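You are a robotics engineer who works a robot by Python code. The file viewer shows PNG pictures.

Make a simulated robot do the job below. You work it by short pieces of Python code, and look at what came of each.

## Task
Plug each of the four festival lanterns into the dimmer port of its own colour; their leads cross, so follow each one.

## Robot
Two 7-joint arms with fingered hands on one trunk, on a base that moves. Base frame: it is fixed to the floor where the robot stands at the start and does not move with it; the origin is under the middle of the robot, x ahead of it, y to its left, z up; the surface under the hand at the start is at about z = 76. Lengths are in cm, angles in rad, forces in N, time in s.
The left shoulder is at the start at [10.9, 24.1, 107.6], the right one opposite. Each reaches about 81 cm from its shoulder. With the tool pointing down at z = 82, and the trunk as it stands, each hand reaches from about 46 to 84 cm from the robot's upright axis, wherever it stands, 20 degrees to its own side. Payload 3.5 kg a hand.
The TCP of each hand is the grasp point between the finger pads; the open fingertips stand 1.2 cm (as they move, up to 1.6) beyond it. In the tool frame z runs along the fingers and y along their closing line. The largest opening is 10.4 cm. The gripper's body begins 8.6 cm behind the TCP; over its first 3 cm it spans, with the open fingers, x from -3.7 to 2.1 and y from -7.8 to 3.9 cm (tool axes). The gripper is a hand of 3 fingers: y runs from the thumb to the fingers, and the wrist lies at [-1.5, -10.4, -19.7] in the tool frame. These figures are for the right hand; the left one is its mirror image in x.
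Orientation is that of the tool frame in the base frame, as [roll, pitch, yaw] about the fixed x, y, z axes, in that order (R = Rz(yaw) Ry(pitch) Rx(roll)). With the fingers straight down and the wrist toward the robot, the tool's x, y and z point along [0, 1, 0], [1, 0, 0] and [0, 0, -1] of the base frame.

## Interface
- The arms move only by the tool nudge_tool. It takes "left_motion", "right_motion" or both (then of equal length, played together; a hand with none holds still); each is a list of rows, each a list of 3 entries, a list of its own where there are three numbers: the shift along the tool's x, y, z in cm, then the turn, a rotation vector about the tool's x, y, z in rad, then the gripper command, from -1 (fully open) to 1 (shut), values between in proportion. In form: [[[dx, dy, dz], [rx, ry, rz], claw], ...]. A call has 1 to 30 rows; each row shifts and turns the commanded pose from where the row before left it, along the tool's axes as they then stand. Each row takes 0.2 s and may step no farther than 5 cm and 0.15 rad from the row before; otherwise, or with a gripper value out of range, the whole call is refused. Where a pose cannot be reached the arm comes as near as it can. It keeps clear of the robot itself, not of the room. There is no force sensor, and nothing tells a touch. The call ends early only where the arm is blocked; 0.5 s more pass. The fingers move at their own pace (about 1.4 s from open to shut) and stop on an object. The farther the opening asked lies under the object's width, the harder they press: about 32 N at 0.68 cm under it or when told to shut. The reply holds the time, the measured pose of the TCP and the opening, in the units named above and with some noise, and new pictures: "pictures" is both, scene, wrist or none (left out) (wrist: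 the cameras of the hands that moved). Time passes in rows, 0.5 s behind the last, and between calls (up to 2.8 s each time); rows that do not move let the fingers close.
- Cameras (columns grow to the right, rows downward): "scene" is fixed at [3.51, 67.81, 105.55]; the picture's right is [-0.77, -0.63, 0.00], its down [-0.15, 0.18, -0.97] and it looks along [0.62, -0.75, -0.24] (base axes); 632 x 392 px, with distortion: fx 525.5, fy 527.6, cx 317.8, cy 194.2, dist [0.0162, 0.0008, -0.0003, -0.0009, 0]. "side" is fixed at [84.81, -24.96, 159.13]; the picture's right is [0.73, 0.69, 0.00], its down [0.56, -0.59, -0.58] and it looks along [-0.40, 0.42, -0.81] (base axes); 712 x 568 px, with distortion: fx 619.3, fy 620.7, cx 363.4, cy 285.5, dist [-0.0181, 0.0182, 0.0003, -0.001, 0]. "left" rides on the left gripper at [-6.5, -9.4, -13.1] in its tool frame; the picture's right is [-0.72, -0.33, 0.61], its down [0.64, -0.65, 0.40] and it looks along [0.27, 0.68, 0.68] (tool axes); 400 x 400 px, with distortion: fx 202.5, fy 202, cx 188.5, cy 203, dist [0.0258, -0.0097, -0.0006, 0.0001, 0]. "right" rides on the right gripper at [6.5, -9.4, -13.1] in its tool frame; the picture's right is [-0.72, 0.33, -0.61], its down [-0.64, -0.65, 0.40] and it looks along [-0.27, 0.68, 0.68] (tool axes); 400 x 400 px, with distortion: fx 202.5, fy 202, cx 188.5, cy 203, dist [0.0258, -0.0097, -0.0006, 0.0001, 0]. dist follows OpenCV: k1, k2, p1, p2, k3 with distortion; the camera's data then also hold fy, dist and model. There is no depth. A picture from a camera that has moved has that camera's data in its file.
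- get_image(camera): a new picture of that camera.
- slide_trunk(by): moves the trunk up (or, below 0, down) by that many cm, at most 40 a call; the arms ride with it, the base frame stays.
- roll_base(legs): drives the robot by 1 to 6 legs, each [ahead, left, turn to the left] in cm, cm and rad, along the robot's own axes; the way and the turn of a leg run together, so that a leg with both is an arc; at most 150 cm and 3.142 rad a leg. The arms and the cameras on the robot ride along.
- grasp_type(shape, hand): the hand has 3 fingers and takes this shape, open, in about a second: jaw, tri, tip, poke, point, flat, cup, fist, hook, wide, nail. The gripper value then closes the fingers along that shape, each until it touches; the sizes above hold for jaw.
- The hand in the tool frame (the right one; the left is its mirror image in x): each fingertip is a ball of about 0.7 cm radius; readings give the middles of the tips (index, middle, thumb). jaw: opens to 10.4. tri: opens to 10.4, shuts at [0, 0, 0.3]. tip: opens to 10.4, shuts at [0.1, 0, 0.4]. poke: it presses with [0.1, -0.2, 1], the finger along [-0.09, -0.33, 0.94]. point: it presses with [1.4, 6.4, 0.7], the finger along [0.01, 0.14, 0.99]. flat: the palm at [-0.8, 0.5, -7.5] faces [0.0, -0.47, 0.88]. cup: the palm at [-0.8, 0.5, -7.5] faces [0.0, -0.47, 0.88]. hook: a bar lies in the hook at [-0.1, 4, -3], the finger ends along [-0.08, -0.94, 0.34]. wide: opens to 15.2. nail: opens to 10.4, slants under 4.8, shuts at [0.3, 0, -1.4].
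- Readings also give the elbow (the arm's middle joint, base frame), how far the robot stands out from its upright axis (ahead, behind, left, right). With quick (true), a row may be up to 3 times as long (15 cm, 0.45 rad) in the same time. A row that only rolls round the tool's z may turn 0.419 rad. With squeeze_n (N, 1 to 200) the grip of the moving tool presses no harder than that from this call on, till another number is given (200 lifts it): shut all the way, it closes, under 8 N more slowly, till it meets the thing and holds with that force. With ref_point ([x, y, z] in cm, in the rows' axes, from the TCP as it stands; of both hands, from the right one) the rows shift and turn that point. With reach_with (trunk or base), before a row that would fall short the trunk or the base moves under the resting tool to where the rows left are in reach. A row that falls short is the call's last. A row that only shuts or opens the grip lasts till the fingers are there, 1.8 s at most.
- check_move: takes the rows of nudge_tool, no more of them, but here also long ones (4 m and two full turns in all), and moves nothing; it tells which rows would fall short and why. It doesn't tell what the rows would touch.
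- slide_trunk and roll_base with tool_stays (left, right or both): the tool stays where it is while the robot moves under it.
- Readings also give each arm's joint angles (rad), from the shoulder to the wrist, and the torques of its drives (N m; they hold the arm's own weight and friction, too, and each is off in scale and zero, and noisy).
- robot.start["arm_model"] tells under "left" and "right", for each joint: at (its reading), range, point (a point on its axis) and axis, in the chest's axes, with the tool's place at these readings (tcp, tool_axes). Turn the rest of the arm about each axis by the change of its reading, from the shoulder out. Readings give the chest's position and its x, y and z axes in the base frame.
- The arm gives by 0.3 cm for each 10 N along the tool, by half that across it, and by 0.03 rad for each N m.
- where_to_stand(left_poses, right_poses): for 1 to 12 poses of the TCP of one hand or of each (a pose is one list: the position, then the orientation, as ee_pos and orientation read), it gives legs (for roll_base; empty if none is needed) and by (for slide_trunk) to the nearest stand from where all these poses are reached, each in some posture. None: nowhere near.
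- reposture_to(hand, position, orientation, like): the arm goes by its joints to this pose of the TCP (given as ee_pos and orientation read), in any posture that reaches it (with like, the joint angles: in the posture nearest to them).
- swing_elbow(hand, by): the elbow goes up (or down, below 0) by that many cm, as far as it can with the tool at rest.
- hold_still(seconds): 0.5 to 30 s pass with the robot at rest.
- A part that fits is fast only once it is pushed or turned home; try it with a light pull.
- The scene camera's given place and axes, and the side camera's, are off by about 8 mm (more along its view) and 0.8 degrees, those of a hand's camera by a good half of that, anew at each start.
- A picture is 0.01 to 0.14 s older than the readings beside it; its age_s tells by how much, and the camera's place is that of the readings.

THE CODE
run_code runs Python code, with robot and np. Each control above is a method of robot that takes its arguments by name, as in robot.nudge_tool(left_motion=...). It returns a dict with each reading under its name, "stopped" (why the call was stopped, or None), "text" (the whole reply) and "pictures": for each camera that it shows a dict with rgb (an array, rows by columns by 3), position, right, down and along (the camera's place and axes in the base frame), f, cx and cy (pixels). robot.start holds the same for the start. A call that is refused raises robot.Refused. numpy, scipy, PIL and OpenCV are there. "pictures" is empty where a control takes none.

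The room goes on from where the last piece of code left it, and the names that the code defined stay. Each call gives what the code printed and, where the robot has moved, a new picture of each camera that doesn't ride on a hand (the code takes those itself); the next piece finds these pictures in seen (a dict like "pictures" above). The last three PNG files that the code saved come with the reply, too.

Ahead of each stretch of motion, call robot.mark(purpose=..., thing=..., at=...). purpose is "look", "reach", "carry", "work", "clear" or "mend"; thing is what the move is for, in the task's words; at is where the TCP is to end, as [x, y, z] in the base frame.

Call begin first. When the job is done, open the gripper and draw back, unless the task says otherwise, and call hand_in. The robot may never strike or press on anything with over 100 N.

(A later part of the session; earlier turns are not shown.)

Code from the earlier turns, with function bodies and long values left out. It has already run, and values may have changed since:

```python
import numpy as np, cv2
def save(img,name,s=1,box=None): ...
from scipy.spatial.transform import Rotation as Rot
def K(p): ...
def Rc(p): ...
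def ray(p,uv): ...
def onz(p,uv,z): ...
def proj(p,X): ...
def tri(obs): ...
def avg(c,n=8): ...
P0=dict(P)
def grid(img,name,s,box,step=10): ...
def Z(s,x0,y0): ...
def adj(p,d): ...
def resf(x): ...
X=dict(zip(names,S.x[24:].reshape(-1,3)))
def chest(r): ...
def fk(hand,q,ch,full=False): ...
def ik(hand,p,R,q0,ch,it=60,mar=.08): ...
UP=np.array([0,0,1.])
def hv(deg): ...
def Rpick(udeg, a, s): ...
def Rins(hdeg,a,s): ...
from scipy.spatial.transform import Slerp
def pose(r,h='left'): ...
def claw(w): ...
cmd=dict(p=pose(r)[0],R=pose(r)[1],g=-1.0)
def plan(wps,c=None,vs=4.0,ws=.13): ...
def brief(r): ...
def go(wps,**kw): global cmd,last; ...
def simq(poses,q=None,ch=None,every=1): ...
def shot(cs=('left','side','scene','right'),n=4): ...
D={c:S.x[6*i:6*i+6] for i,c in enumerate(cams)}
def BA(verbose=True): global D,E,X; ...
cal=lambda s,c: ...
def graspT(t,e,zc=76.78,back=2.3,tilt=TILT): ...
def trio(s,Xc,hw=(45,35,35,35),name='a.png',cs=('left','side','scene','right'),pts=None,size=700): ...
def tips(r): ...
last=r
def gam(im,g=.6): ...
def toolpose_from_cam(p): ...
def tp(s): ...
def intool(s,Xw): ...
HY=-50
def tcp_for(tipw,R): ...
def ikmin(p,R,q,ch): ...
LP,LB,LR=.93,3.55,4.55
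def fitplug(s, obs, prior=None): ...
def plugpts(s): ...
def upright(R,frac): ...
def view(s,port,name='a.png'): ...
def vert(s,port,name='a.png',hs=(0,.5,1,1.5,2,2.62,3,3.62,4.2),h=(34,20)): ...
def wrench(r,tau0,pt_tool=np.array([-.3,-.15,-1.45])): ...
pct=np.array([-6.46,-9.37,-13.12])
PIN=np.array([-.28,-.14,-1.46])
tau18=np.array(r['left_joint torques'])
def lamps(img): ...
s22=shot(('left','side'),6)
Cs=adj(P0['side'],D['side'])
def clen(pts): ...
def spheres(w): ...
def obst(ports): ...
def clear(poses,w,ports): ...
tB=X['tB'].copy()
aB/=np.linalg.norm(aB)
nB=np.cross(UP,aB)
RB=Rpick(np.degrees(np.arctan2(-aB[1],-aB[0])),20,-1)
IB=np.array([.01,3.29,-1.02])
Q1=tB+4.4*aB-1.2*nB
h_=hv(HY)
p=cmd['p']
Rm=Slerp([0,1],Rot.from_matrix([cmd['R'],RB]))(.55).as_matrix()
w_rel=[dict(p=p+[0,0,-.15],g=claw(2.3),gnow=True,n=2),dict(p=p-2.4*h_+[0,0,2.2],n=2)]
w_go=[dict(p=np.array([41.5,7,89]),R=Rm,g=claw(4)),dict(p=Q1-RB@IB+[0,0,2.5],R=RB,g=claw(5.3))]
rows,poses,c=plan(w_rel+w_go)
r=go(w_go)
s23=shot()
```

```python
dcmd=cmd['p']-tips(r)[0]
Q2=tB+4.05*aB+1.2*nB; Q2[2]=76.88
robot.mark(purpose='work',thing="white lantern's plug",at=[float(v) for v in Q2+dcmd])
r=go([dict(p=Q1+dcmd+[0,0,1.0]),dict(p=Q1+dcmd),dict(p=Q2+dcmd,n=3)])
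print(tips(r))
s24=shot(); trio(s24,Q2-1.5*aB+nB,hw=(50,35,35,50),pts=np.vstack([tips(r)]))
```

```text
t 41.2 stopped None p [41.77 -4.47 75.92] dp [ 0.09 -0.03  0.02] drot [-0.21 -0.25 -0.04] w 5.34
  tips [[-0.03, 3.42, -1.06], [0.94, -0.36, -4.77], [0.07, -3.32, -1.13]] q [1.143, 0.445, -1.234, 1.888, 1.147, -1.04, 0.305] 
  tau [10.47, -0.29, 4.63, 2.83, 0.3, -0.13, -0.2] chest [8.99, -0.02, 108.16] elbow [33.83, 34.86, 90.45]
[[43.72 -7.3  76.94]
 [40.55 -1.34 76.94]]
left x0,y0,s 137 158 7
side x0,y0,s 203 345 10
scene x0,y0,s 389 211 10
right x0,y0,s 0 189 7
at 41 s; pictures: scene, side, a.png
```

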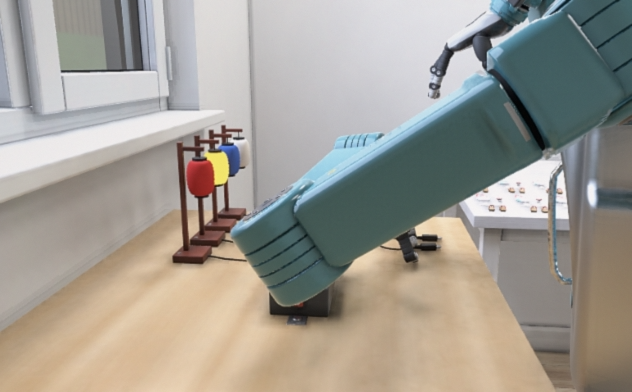

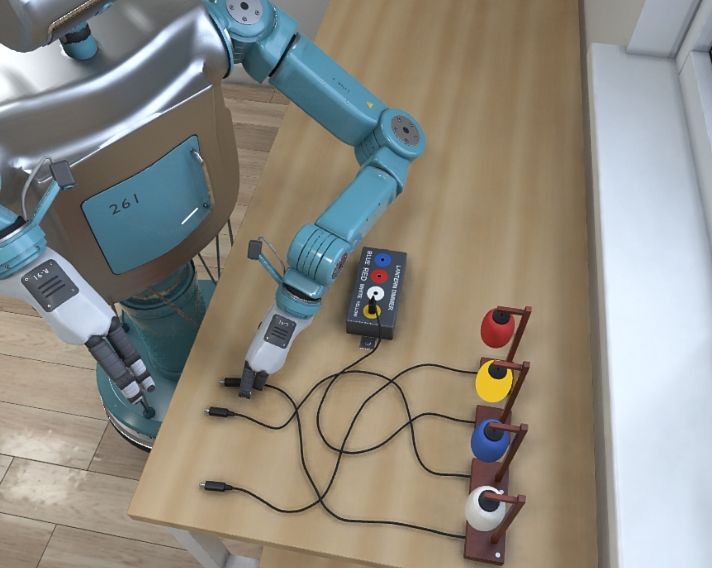

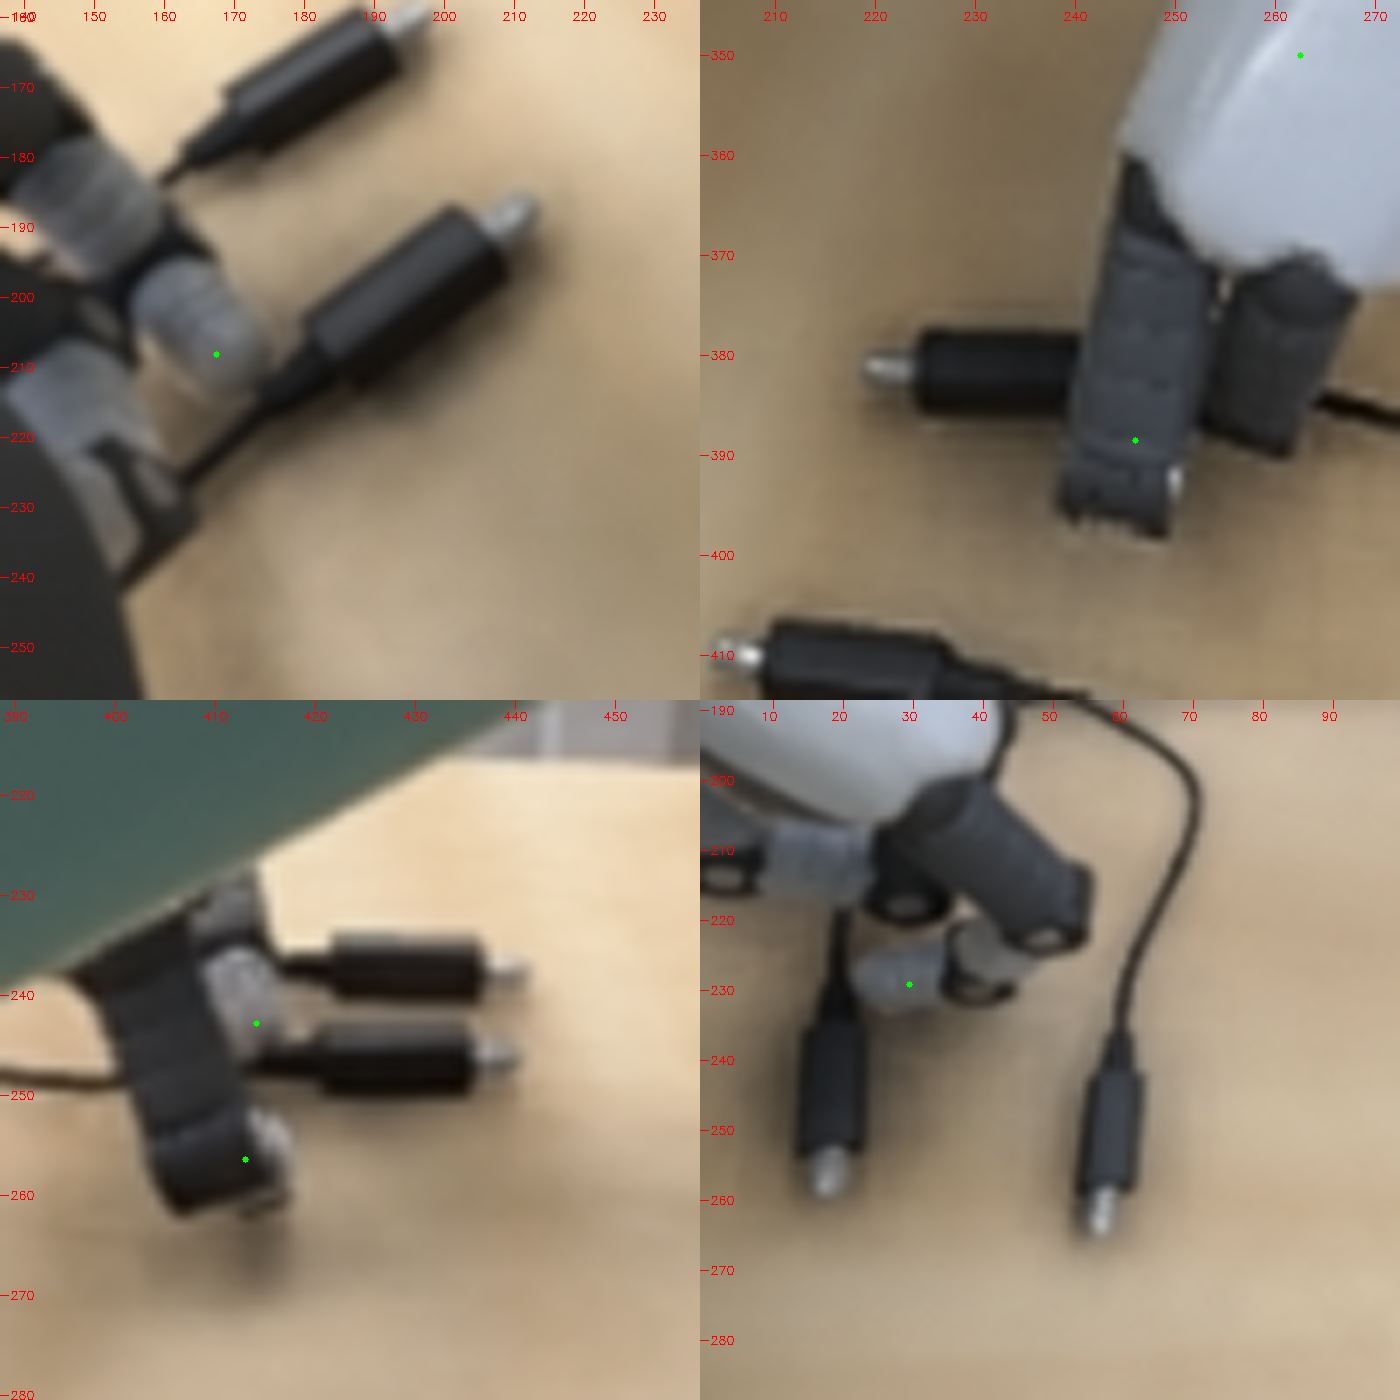

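```python
zl,zs,zc_=Z(7,137,158),Z(10,203,345),Z(10,389,211)
t_,res=tri([(cal(s24,'left'),zl(536,198)),(cal(s24,'side'),zs(162,368)),(cal(s24,'scene'),zc_(520,358))]); print(t_,res)
e_=onz(cal(s24,'left'),zl(262,410),76.66); print(e_,np.linalg.norm(e_-t_),np.degrees(np.arctan2(*(t_-e_)[1::-1])))
pg,Rg=graspT(t_,e_,zc=76.8,back=2.75,tilt=20); pg[2]=75.36; pg=pg-.15*Rg[:,1]; print(pg)
robot.mark(purpose='reach',thing="white lantern's plug",at=[float(v) for v in pg])
r=go([dict(p=pg+[0,0,.5],R=Rg,g=claw(2.3),n=4),dict(p=pg,n=1)])
print(tips(r))
s25=shot(); trio(s25,(t_+e_)/2,hw=(50,35,35,50),pts=np.vstack([tips(r),t_,e_]))
```

```text
[39.69 -9.37 76.74] [array([-1. ,  1.9]), array([-0.6,  0.1]), array([ 0.6, -0.5])]
[43.02 -6.55 76.66] 4.360623297144419 -139.8195853215774
[41.61 -7.74 75.36]
t 42.9 stopped None p [41.66 -7.62 75.36] dp [0.05 0.12 0.  ] drot [0.03 0.1  0.01] w 2.94
  tips [[-0.25, 1.89, -1.34], [0.87, -0.37, -4.71], [-0.16, -2.39, -1.53]] q [1.087, 0.354, -1.244, 1.915, 0.873, -1.082, 0.623] 
  tau [10.3, -1.58, 4.51, 2.7, -0.11, 0.09, -0.23] chest [8.98, -0.01, 108.16] elbow [33.13, 31.88, 88.58]
[[43.05 -8.92 76.7 ]
 [40.41 -5.55 76.86]]
left x0,y0,s 134 179 7
side x0,y0,s 198 347 10
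scene x0,y0,s 393 211 10
right x0,y0,s 0 195 7
at 43 s; pictures: scene, side, a.png
```

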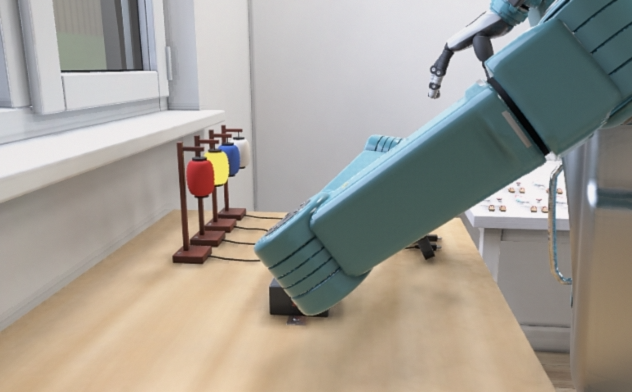

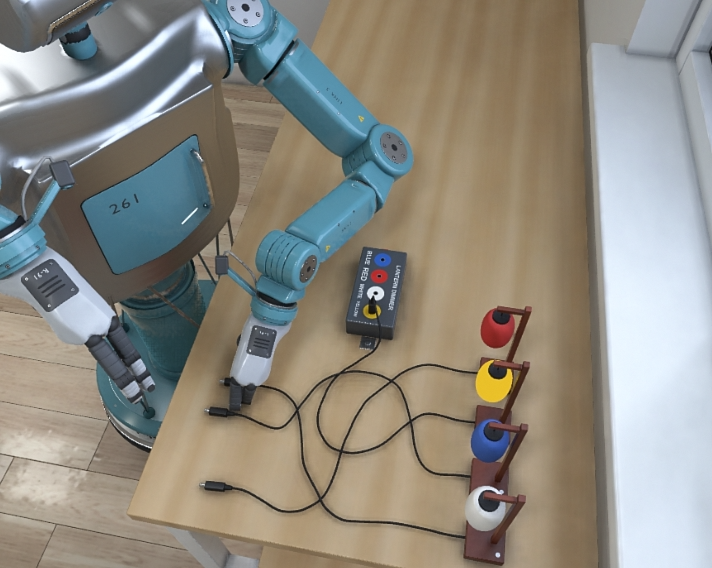

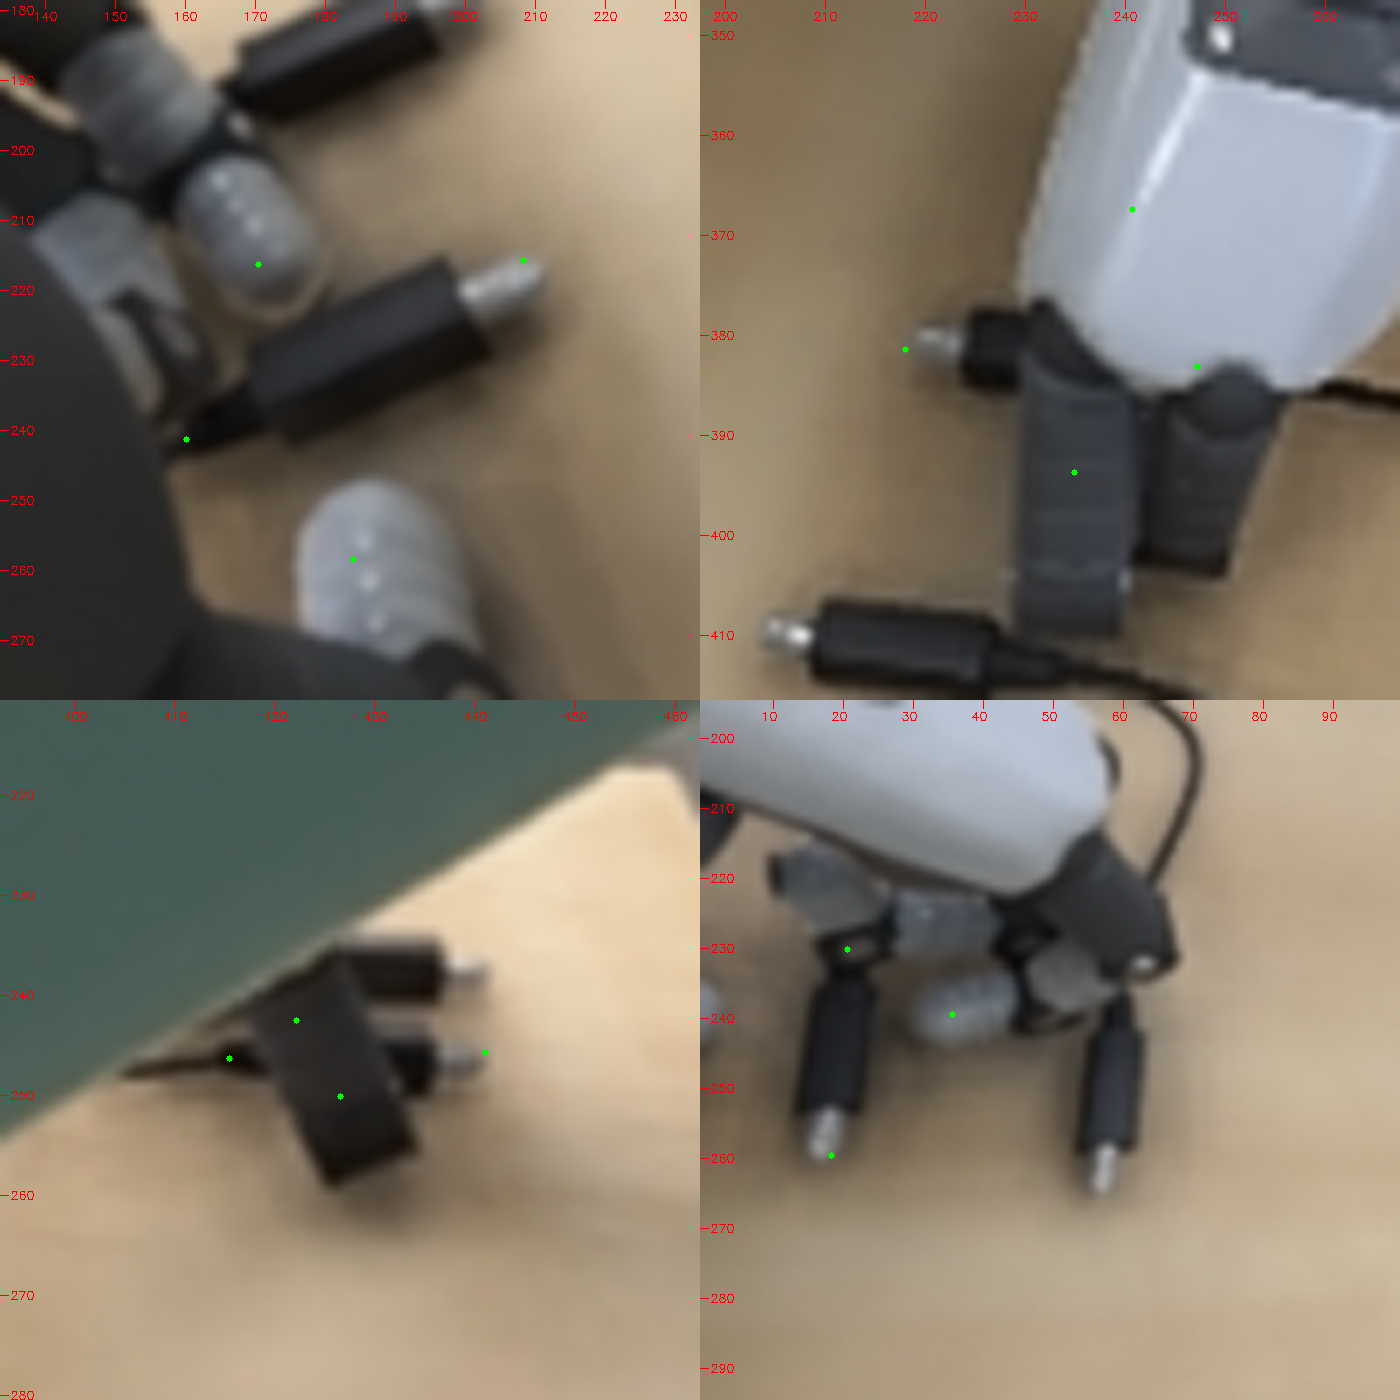

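```python
u_=(t_-e_); u_[2]=0; u_/=np.linalg.norm(u_)
r=go([dict(p=cmd['p']+.22*u_+.1*Rg[:,1])])
r=go([dict(g=1.0)],squeeze_n=5)
s26=shot(('left','scene')); trio(s26,(t_+e_)/2,hw=(35,35),cs=('left','scene'),pts=tips(r),name='b.png')
if .6<r['left_grip_width']<1.9:
    robot.mark(purpose='carry',thing="white lantern's plug",at=[float(v) for v in X['pw']+[.8,-1.1,1.5]])
    r=go([dict(p=cmd['p']+[0,0,3.2],n=4)])
    s27=shot(); trio(s27,tips(r).mean(0),hw=(35,35,35,35),pts=tips(r))
```

```text
t 43.7 stopped None p [41.4  -7.98 75.31] dp [-0.1  -0.02 -0.05] drot [0.11 0.17 0.03] w 2.09
  tips [[-0.24, 1.45, -1.49], [0.9, -0.35, -5.07], [-0.19, -1.92, -1.58]] q [1.087, 0.347, -1.248, 1.913, 0.867, -1.086, 0.628] 
  tau [10.43, -1.8, 4.73, 3.11, -0.11, 0.38, -0.11] chest [8.98, 0.0, 108.16] elbow [33.06, 31.66, 88.7]
t 44.4 stopped None p [41.49 -7.93 75.37] dp [-0.01  0.03  0.01] drot [-0.06  0.02 -0.  ] w 1.05
  tips [[-0.33, 0.99, -1.38], [0.87, -0.39, -4.75], [-0.31, -1.35, -1.48]] q [1.087, 0.347, -1.246, 1.913, 0.867, -1.084, 0.628] 
  tau [9.74, -1.35, 4.35, 2.54, 0.08, -0.07, -0.2] chest [8.98, -0.02, 108.16] elbow [33.06, 31.66, 88.7]
left x0,y0,s 149 196 10
scene x0,y0,s 393 211 10
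t 45.6 stopped None p [41.49 -7.99 78.45] dp [-0.01 -0.03 -0.11] drot [0.03 0.1  0.01] w 0.66
  tips [[-0.33, 0.99, -1.38], [0.88, -0.49, -5.4], [-0.28, -1.27, -1.51]] q [1.136, 0.34, -1.211, 1.957, 0.909, -1.152, 0.661] 
  tau [11.59, -2.7, 5.82, 2.81, 0.11, 0.39, -0.13] chest [8.99, -0.01, 108.16] elbow [34.22, 31.76, 89.67]
left x0,y0,s 146 198 10
side x0,y0,s 196 337 10
scene x0,y0,s 393 193 10
right x0,y0,s 0 201 10
at 46 s; pictures: scene, side, b.png, a.png
```

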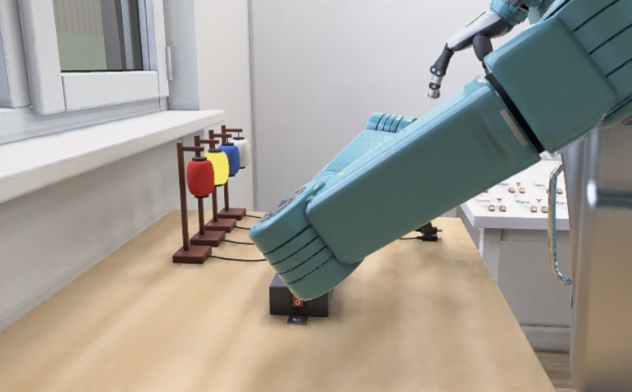

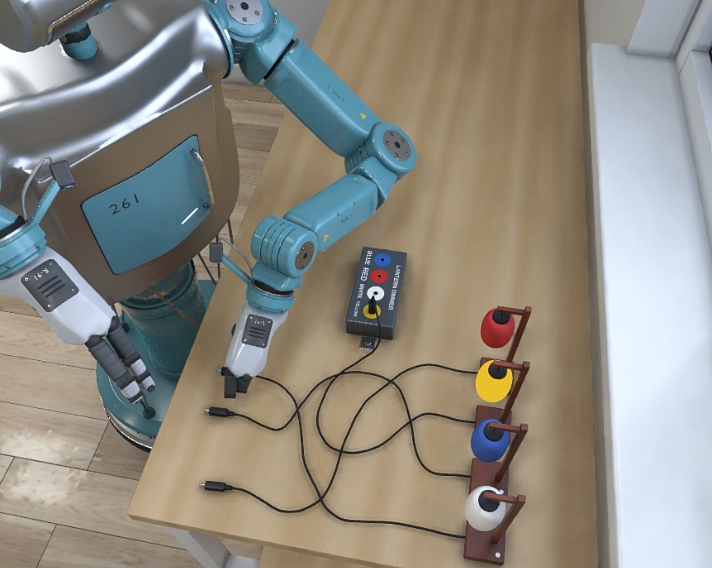

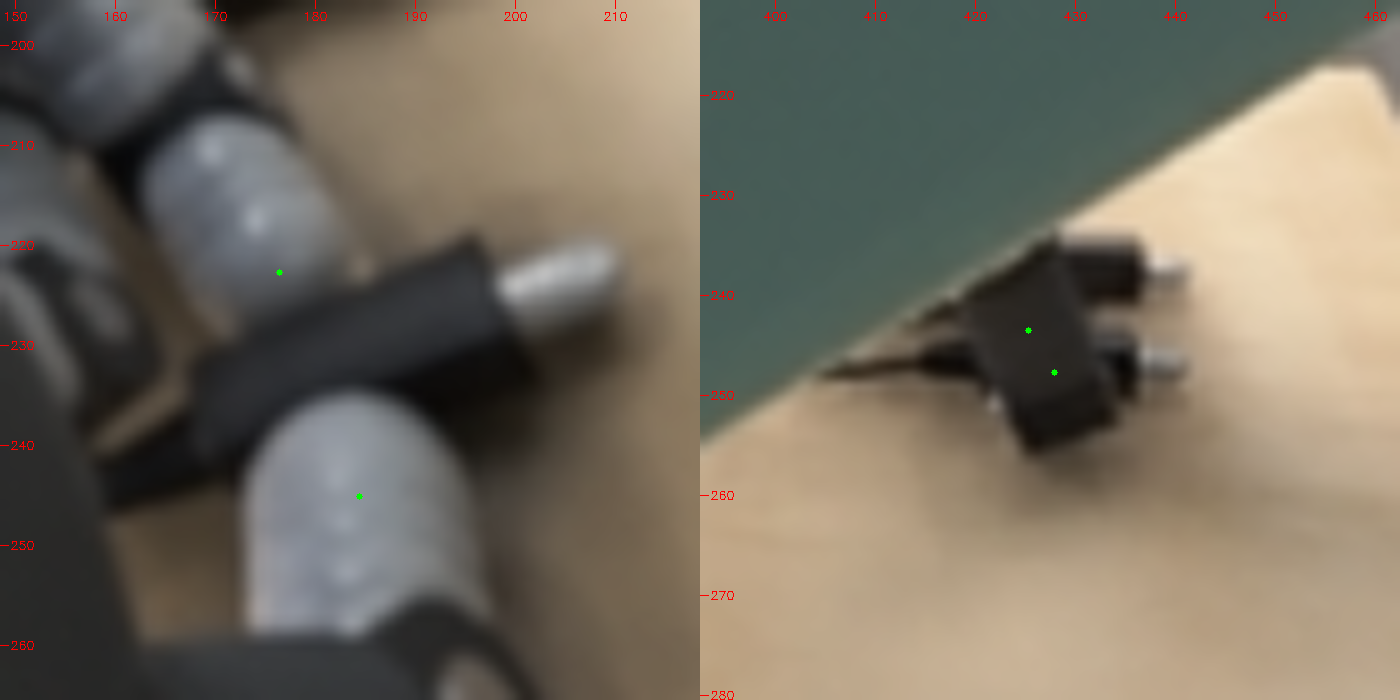

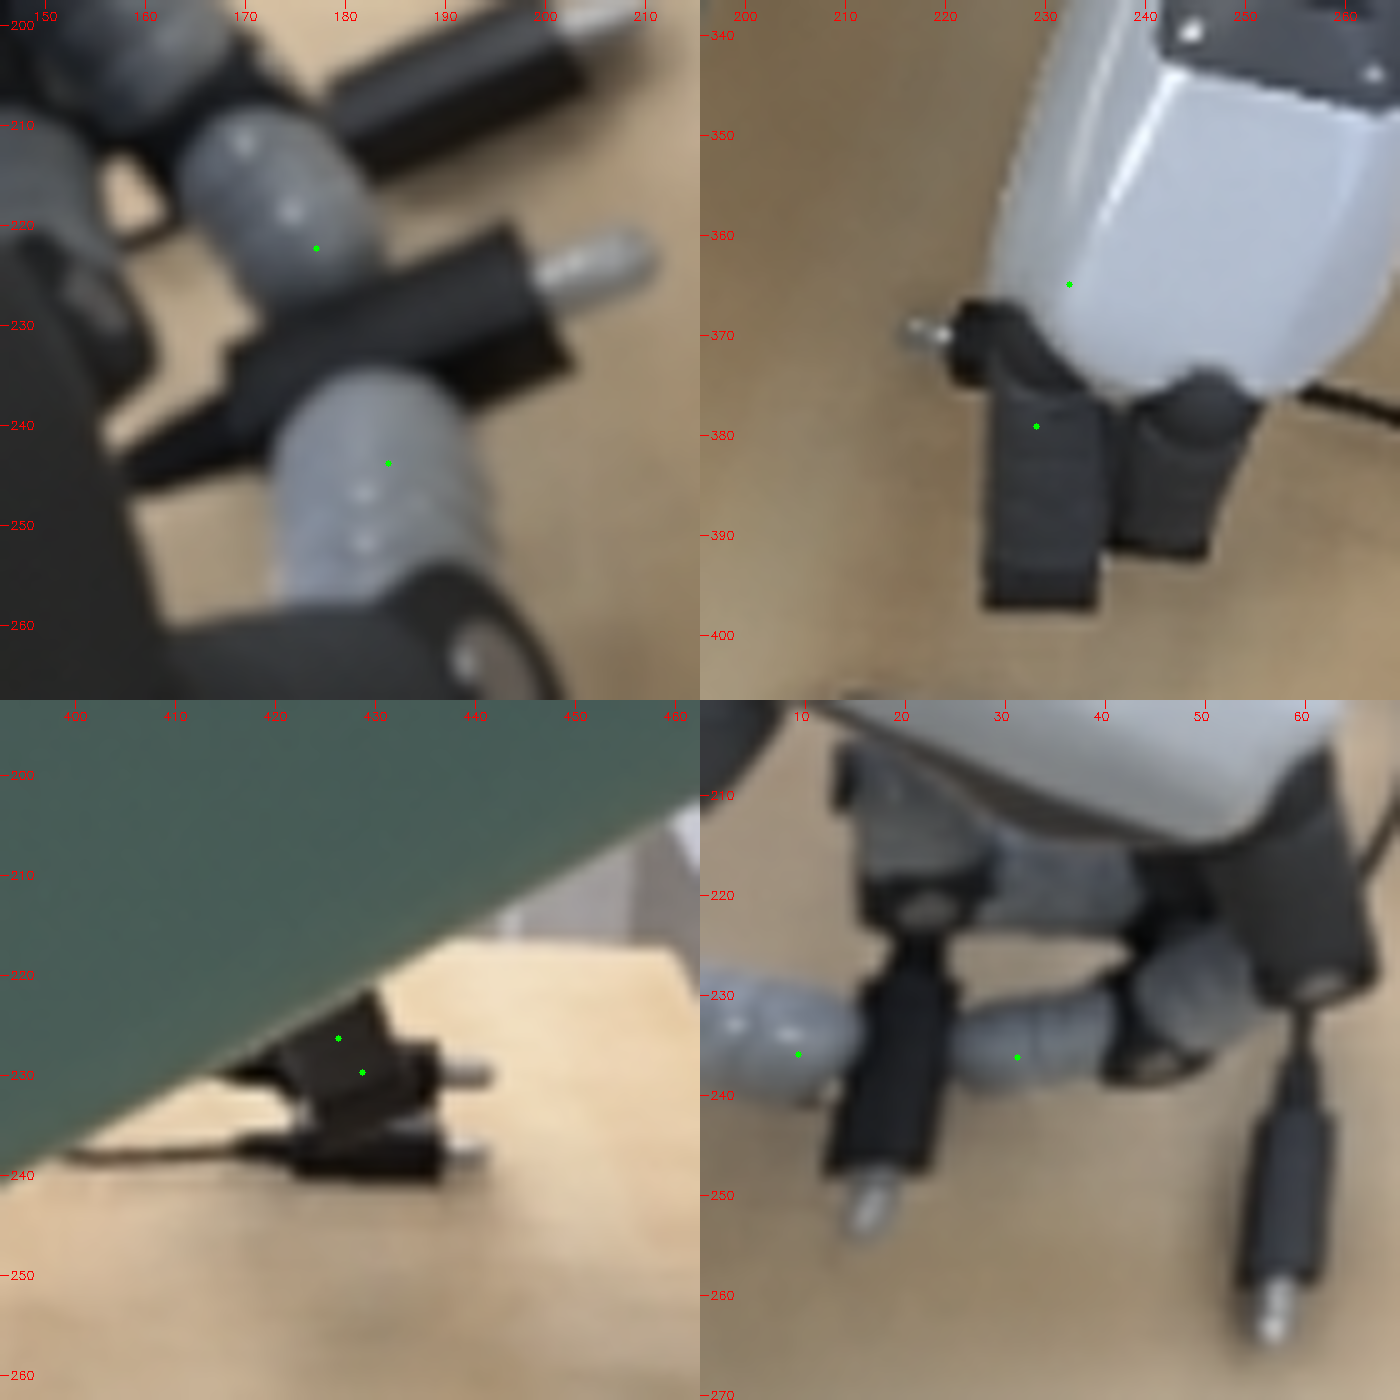

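```python
zl,zs,zc_,zr=Z(10,146,198),Z(10,196,337),Z(10,393,193),Z(10,0,201)
pm=np.array(last['left_fingertips'])[[0,2]].mean(0)
TIP,AX=fitplug(s27,[('left',zl(660,250),0,.6),('left',zl(542,295),LP,.5),('left',zl(130,472),LR,1),('side',zs(200,330),0,.7),('scene',zc_(493,376),0,.6),('right',zr(163,540),0,1.),('right',zr(178,470),LP,1.),('right',zr(215,285),LB,1.)],pm)
Ri=Rins(HY,22,-1)
sl=Slerp([0,1],Rot.from_matrix([cmd['R'],Ri]))
def tcp_pin(pw,R): return np.array(pw)-R@PIN
R1,R2=sl(.45).as_matrix(),sl(.85).as_matrix()
wps=[dict(p=tcp_pin([46,2,88],R1),R=R1),dict(p=tcp_pin([49.3,12.5,90],R2),R=R2),dict(p=tcp_for(X['pw']+[0,0,6],Ri),R=Ri),dict(p=tcp_for(X['pw']+[0,0,2.3],Ri),n=2)]
rows,poses,c=plan(wps); q=last['left_joint angles']
for (p,R),cl in zip(poses,clear(poses,1,['py'])):
    for k in range(2): q,e,pts=ikmin(p,R,q,chest(last))
    print(p+R@TIP,'lead %.1f'%np.linalg.norm(p+R@(TIP+LR*AX)-X['Lw']),np.array(cl),q,pts[3].round(0))
print(robot.check_move(left_motion=rows)['text'])
```

```text
res [-1.19  0.27  0.22  0.35 -0.47 -0.3  -1.13  0.47  1.11 -0.54 -0.06  0.52 -0.02  0.43  0.38 -0.   -0.74  0.96] 
tip [-2.58 -0.45 -0.41] axis [ 0.93  0.1  -0.35] world tip [39.47 -9.09 79.69] world axis [0.82 0.57 0.01]
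[39.94 -7.76 80.67] lead 36.6 [ 9.9 11.7  4. ] [ 1.16  0.39 -1.21  2.    0.92 -1.12  0.57] [34. 33. 91.]
[40.44 -6.42 81.49] lead 36.1 [10.  11.3  4.9] [ 1.18  0.44 -1.2   2.05  0.93 -1.08  0.48] [34. 34. 91.]
[40.97 -5.06 82.3 ] lead 35.7 [ 9.7 10.3  5.8] [ 1.2   0.49 -1.2   2.08  0.95 -1.04  0.37] [34. 36. 92.]
[41.54 -3.71 83.1 ] lead 35.3 [9.4 9.5 6.7] [ 1.22  0.55 -1.19  2.11  0.98 -0.99  0.26] [34. 37. 93.]
[42.14 -2.35 83.89] lead 35.1 [9.2 8.9 7.5] [ 1.23  0.6  -1.19  2.14  1.01 -0.94  0.14] [33. 39. 94.]
[42.78 -0.99 84.68] lead 34.9 [8.  8.3 8.4] [ 1.25  0.66 -1.19  2.16  1.06 -0.88  0.01] [33. 40. 95.]
[43.45  0.37 85.47] lead 34.8 [6.8 7.8 9.3] [ 1.27  0.72 -1.18  2.17  1.13 -0.82 -0.14] [32. 42. 96.]
[44.16  1.72 86.25] lead 34.9 [ 5.8  7.5 10.2] [ 1.29  0.77 -1.18  2.18  1.21 -0.76 -0.31] [32. 43. 97.]
[44.75  3.32 86.39] lead 34.9 [ 4.7  7.  10.4] [ 1.29  0.84 -1.19  2.18  1.31 -0.69 -0.52] [31. 45. 97.]
[45.38  4.91 86.53] lead 35.0 [ 3.7  6.8 10.7] [ 1.29  0.9  -1.19  2.17  1.44 -0.63 -0.76] [29. 46. 98.]
[46.04  6.5  86.68] lead 35.2 [ 2.6  7.  11. ] [ 1.27  0.95 -1.17  2.15  1.61 -0.59 -1.03] [28. 47. 98.]
[46.72  8.06 86.85] lead 35.4 [ 1.7  7.3 11.4] [ 1.24  0.99 -1.13  2.13  1.78 -0.6  -1.33] [27. 48. 98.]
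[47.44  9.61 87.04] lead 35.7 [ 1.4  7.7 11.7] [ 1.19  1.02 -1.07  2.09  1.94 -0.64 -1.61] [26. 48. 98.]
[48.18 11.15 87.25] lead 36.1 [ 1.9  8.1 12.1] [ 1.13  1.04 -1.    2.05  2.07 -0.7  -1.86] [25. 49. 98.]
[48.94 12.66 87.48] lead 36.5 [ 2.5  7.9 11.9] [ 1.08  1.05 -0.93  2.    2.18 -0.78 -2.08] [25. 49. 97.]
[48.38 14.05 87.  ] lead 37.6 [ 2.5  7.4 11. ] [ 1.    1.09 -0.87  2.    2.25 -0.83 -2.27] [23. 50. 97.]
[47.84 15.43 86.53] lead 38.8 [ 2.8  7.2 10.1] [ 0.93  1.12 -0.82  1.98  2.32 -0.88 -2.46] [22. 50. 97.]
[47.3  16.79 86.09] lead 40.1 [3.5 7.5 9.4] [ 0.87  1.15 -0.77  1.96  2.38 -0.94 -2.63] [21. 51. 97.]
[47.3  16.79 84.24] lead 39.5 [2.6 5.7 7.6] [ 0.83  1.13 -0.78  1.94  2.38 -0.94 -2.68] [21. 50. 97.]
[47.3  16.79 82.39] lead 38.9 [2.4 3.8 5.7] [ 0.8   1.11 -0.8   1.91  2.37 -0.94 -2.73] [21. 50. 96.]
every row is in reach
left fingertips at the last pose, as now bent (base frame): [[46.2, 15.9, 84.7], [45.1, 19.4, 87.3], [47.8, 17.5, 84.7]]
at 46 s; pictures: scene, side
```

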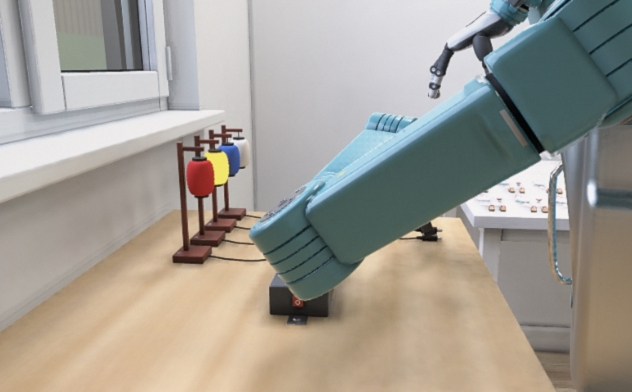

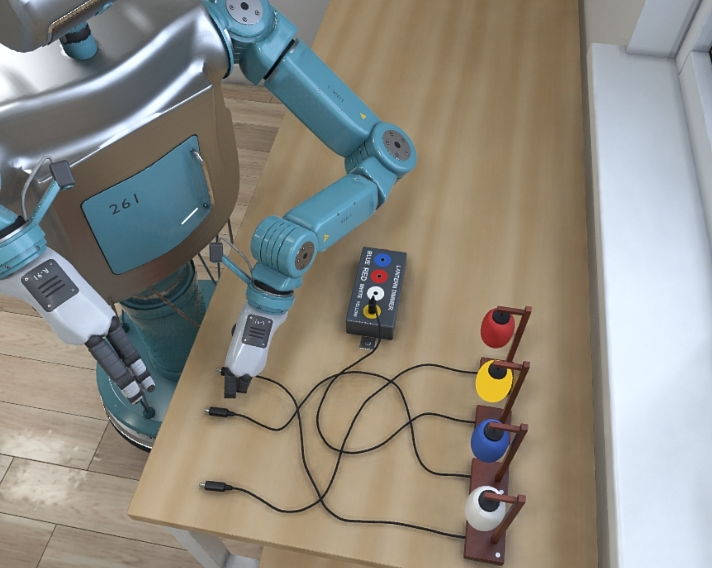

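```python
r=go(wps[:2],squeeze_n=10)
s28=shot(('left','side')); print(lamps(s28['side']['rgb']))
grid(s28['side']['rgb'],'a.png',3,(180,200,560,568),step=20)
save(s28['left']['rgb'],'b.png',3)
```

```text
t 49.0 stopped None p [50.28 11.53 89.41] dp [ 0.05  0.06 -0.06] drot [-0.   -0.04 -0.36] w 0.54
  tips [[-0.41, 0.8, -1.26], [0.92, -0.33, -5.57], [-0.28, -1.27, -1.51]] q [1.073, 1.051, -0.918, 1.997, 2.18, -0.789, -2.086] 
  tau [10.08, 3.75, 5.68, 1.46, 0.49, 0.18, -0.08] chest [8.98, 0.01, 107.99] elbow [24.71, 49.0, 97.51]
{'red': array([133.,  38.,  34.]), 'yellow': array([235., 193.,  41.]), 'blue': array([ 48.,  73., 132.]), 'white': array([176., 176., 173.])}
at 49 s; pictures: scene, side, a.png, b.png
```

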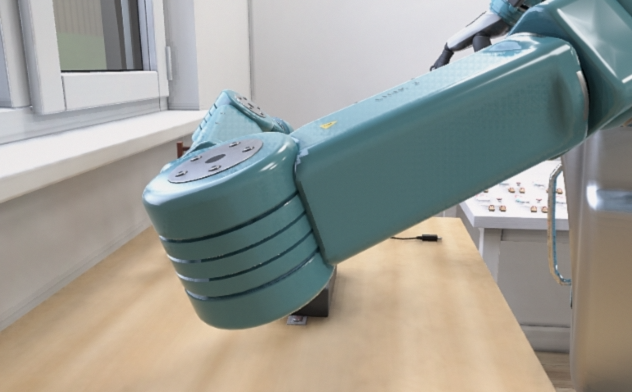

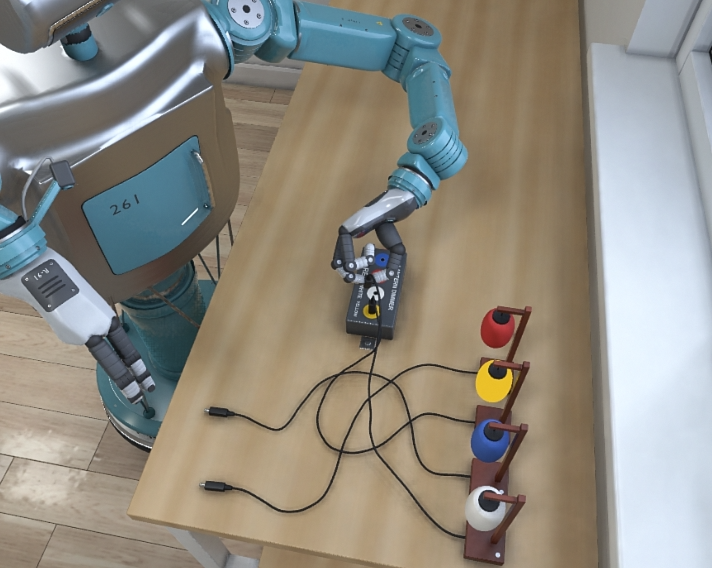

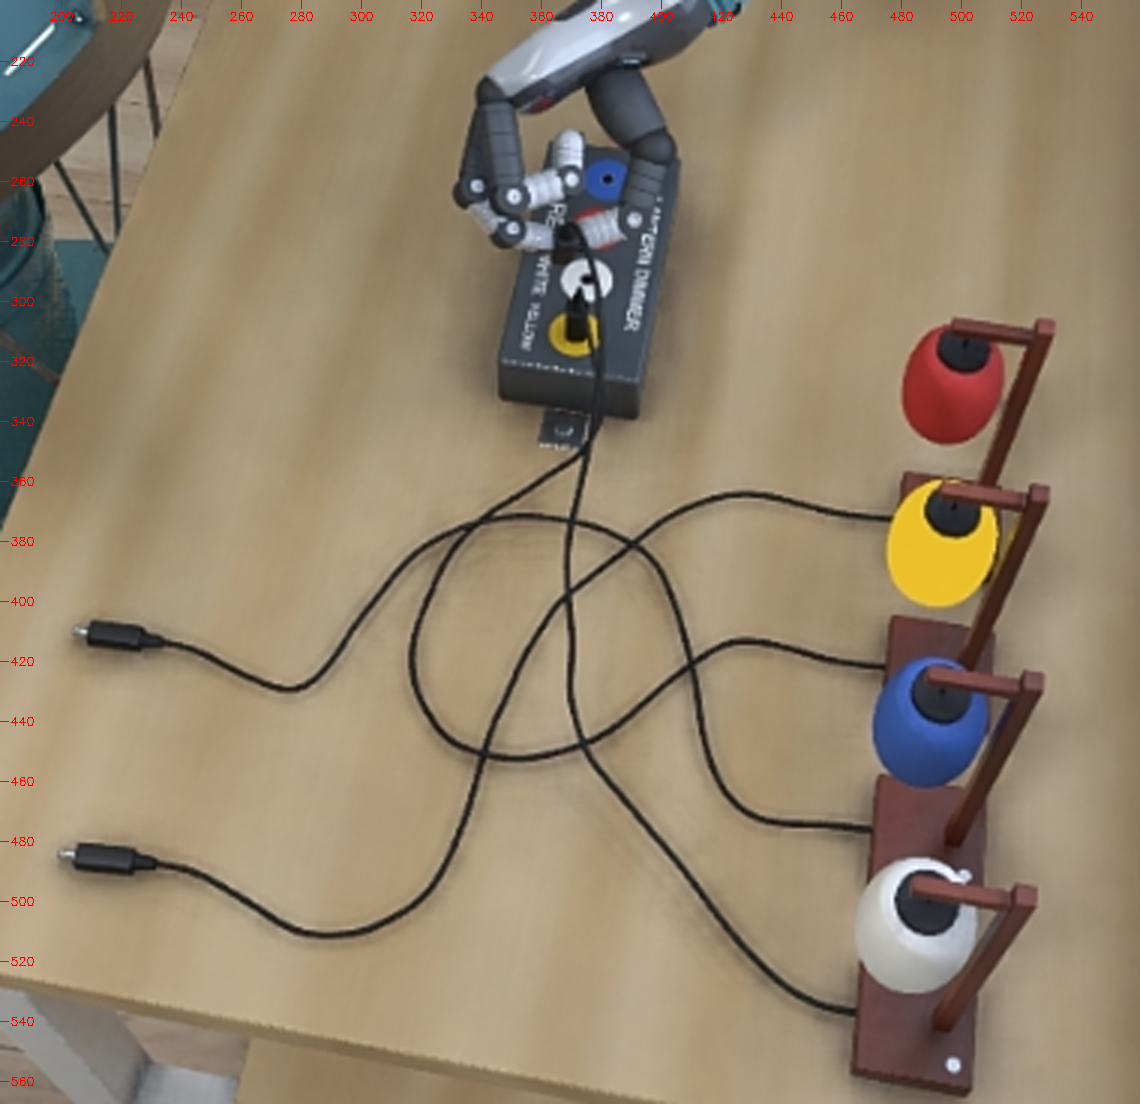

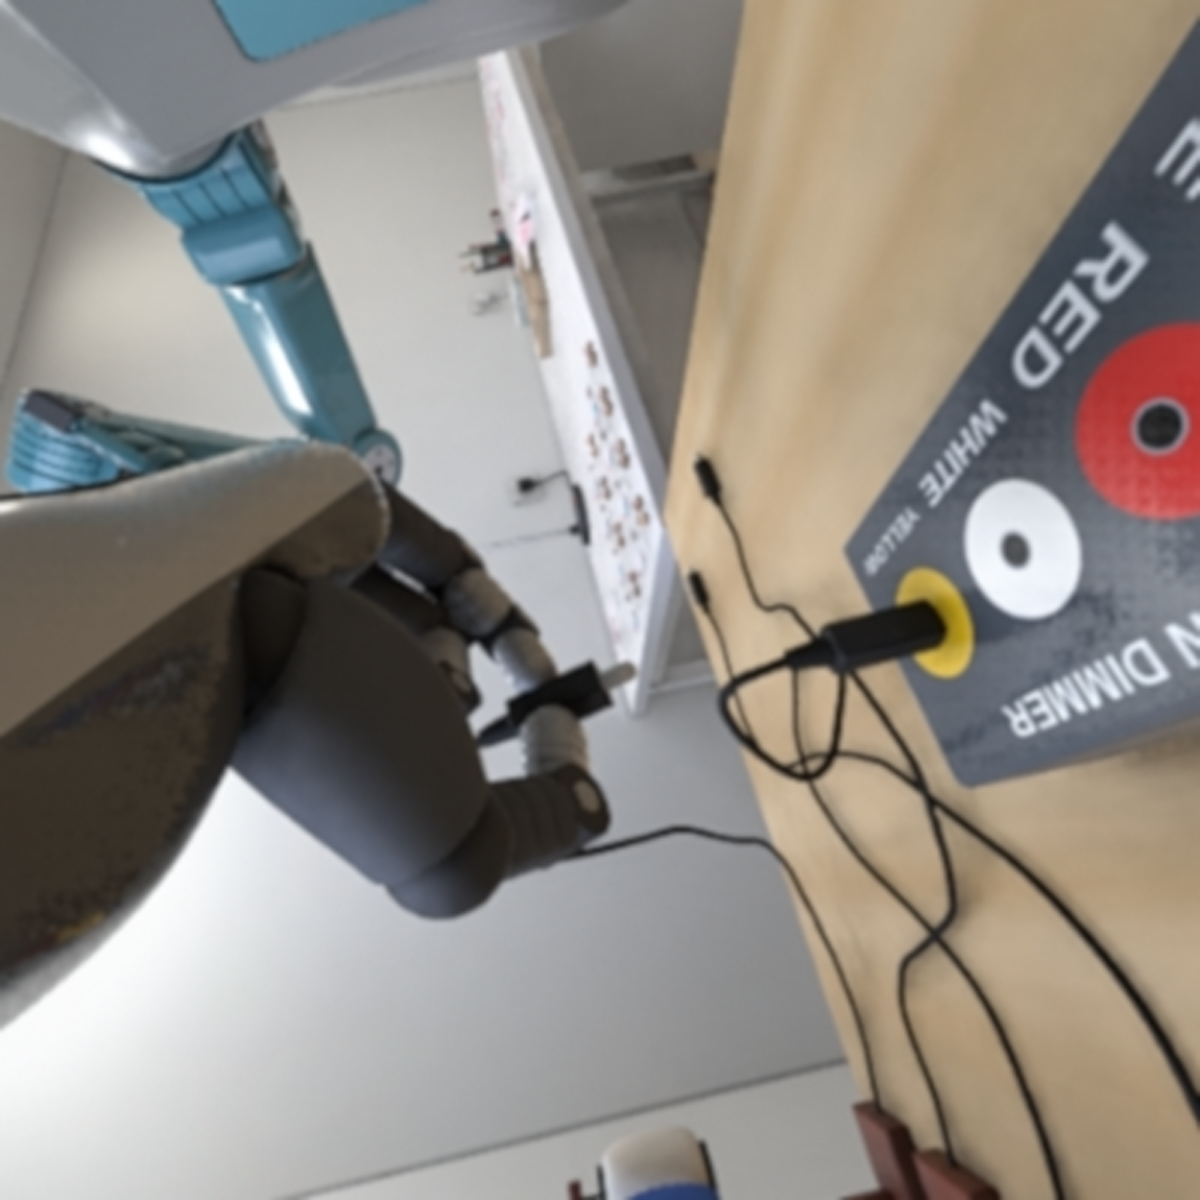

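```python
r=go([dict(p=tcp_for(X['pw']+[0.1,-.15,5],Ri),R=Ri),dict(p=tcp_for(X['pw']+[0,0,1.5],Ri),n=2)])
s29=shot(('left','side'),10); print(plugpts(s29)[0]-X['pw'],tp(s29)[0]-pose(r)[0]); view(s29,'pw'); tau29=np.array(r['left_joint torques'])
grid(gam(s29['left']['rgb'],.6),'b.png',12,(150,170,260,270))
```

```text
t 50.5 stopped None p [47.94 15.34 83.68] dp [ 0.12 -0.13 -0.16] drot [-0.29 -0.03 -0.25] w 0.54
  tips [[-0.41, 0.8, -1.26], [0.92, -0.33, -5.57], [-0.28, -1.27, -1.51]] q [0.764, 1.084, -0.761, 1.887, 2.344, -0.956, -2.738] 
  tau [8.35, 5.85, 5.96, 2.6, 0.74, 0.04, -0.07] chest [8.97, -0.01, 107.99] elbow [20.56, 49.76, 94.61]
[ 0.14 -0.01  1.32] [ 0.02  0.13 -0.02]
left Z(14,170,197)
side Z(21,356,265)
at 51 s; pictures: scene, side, a.png, b.png
```

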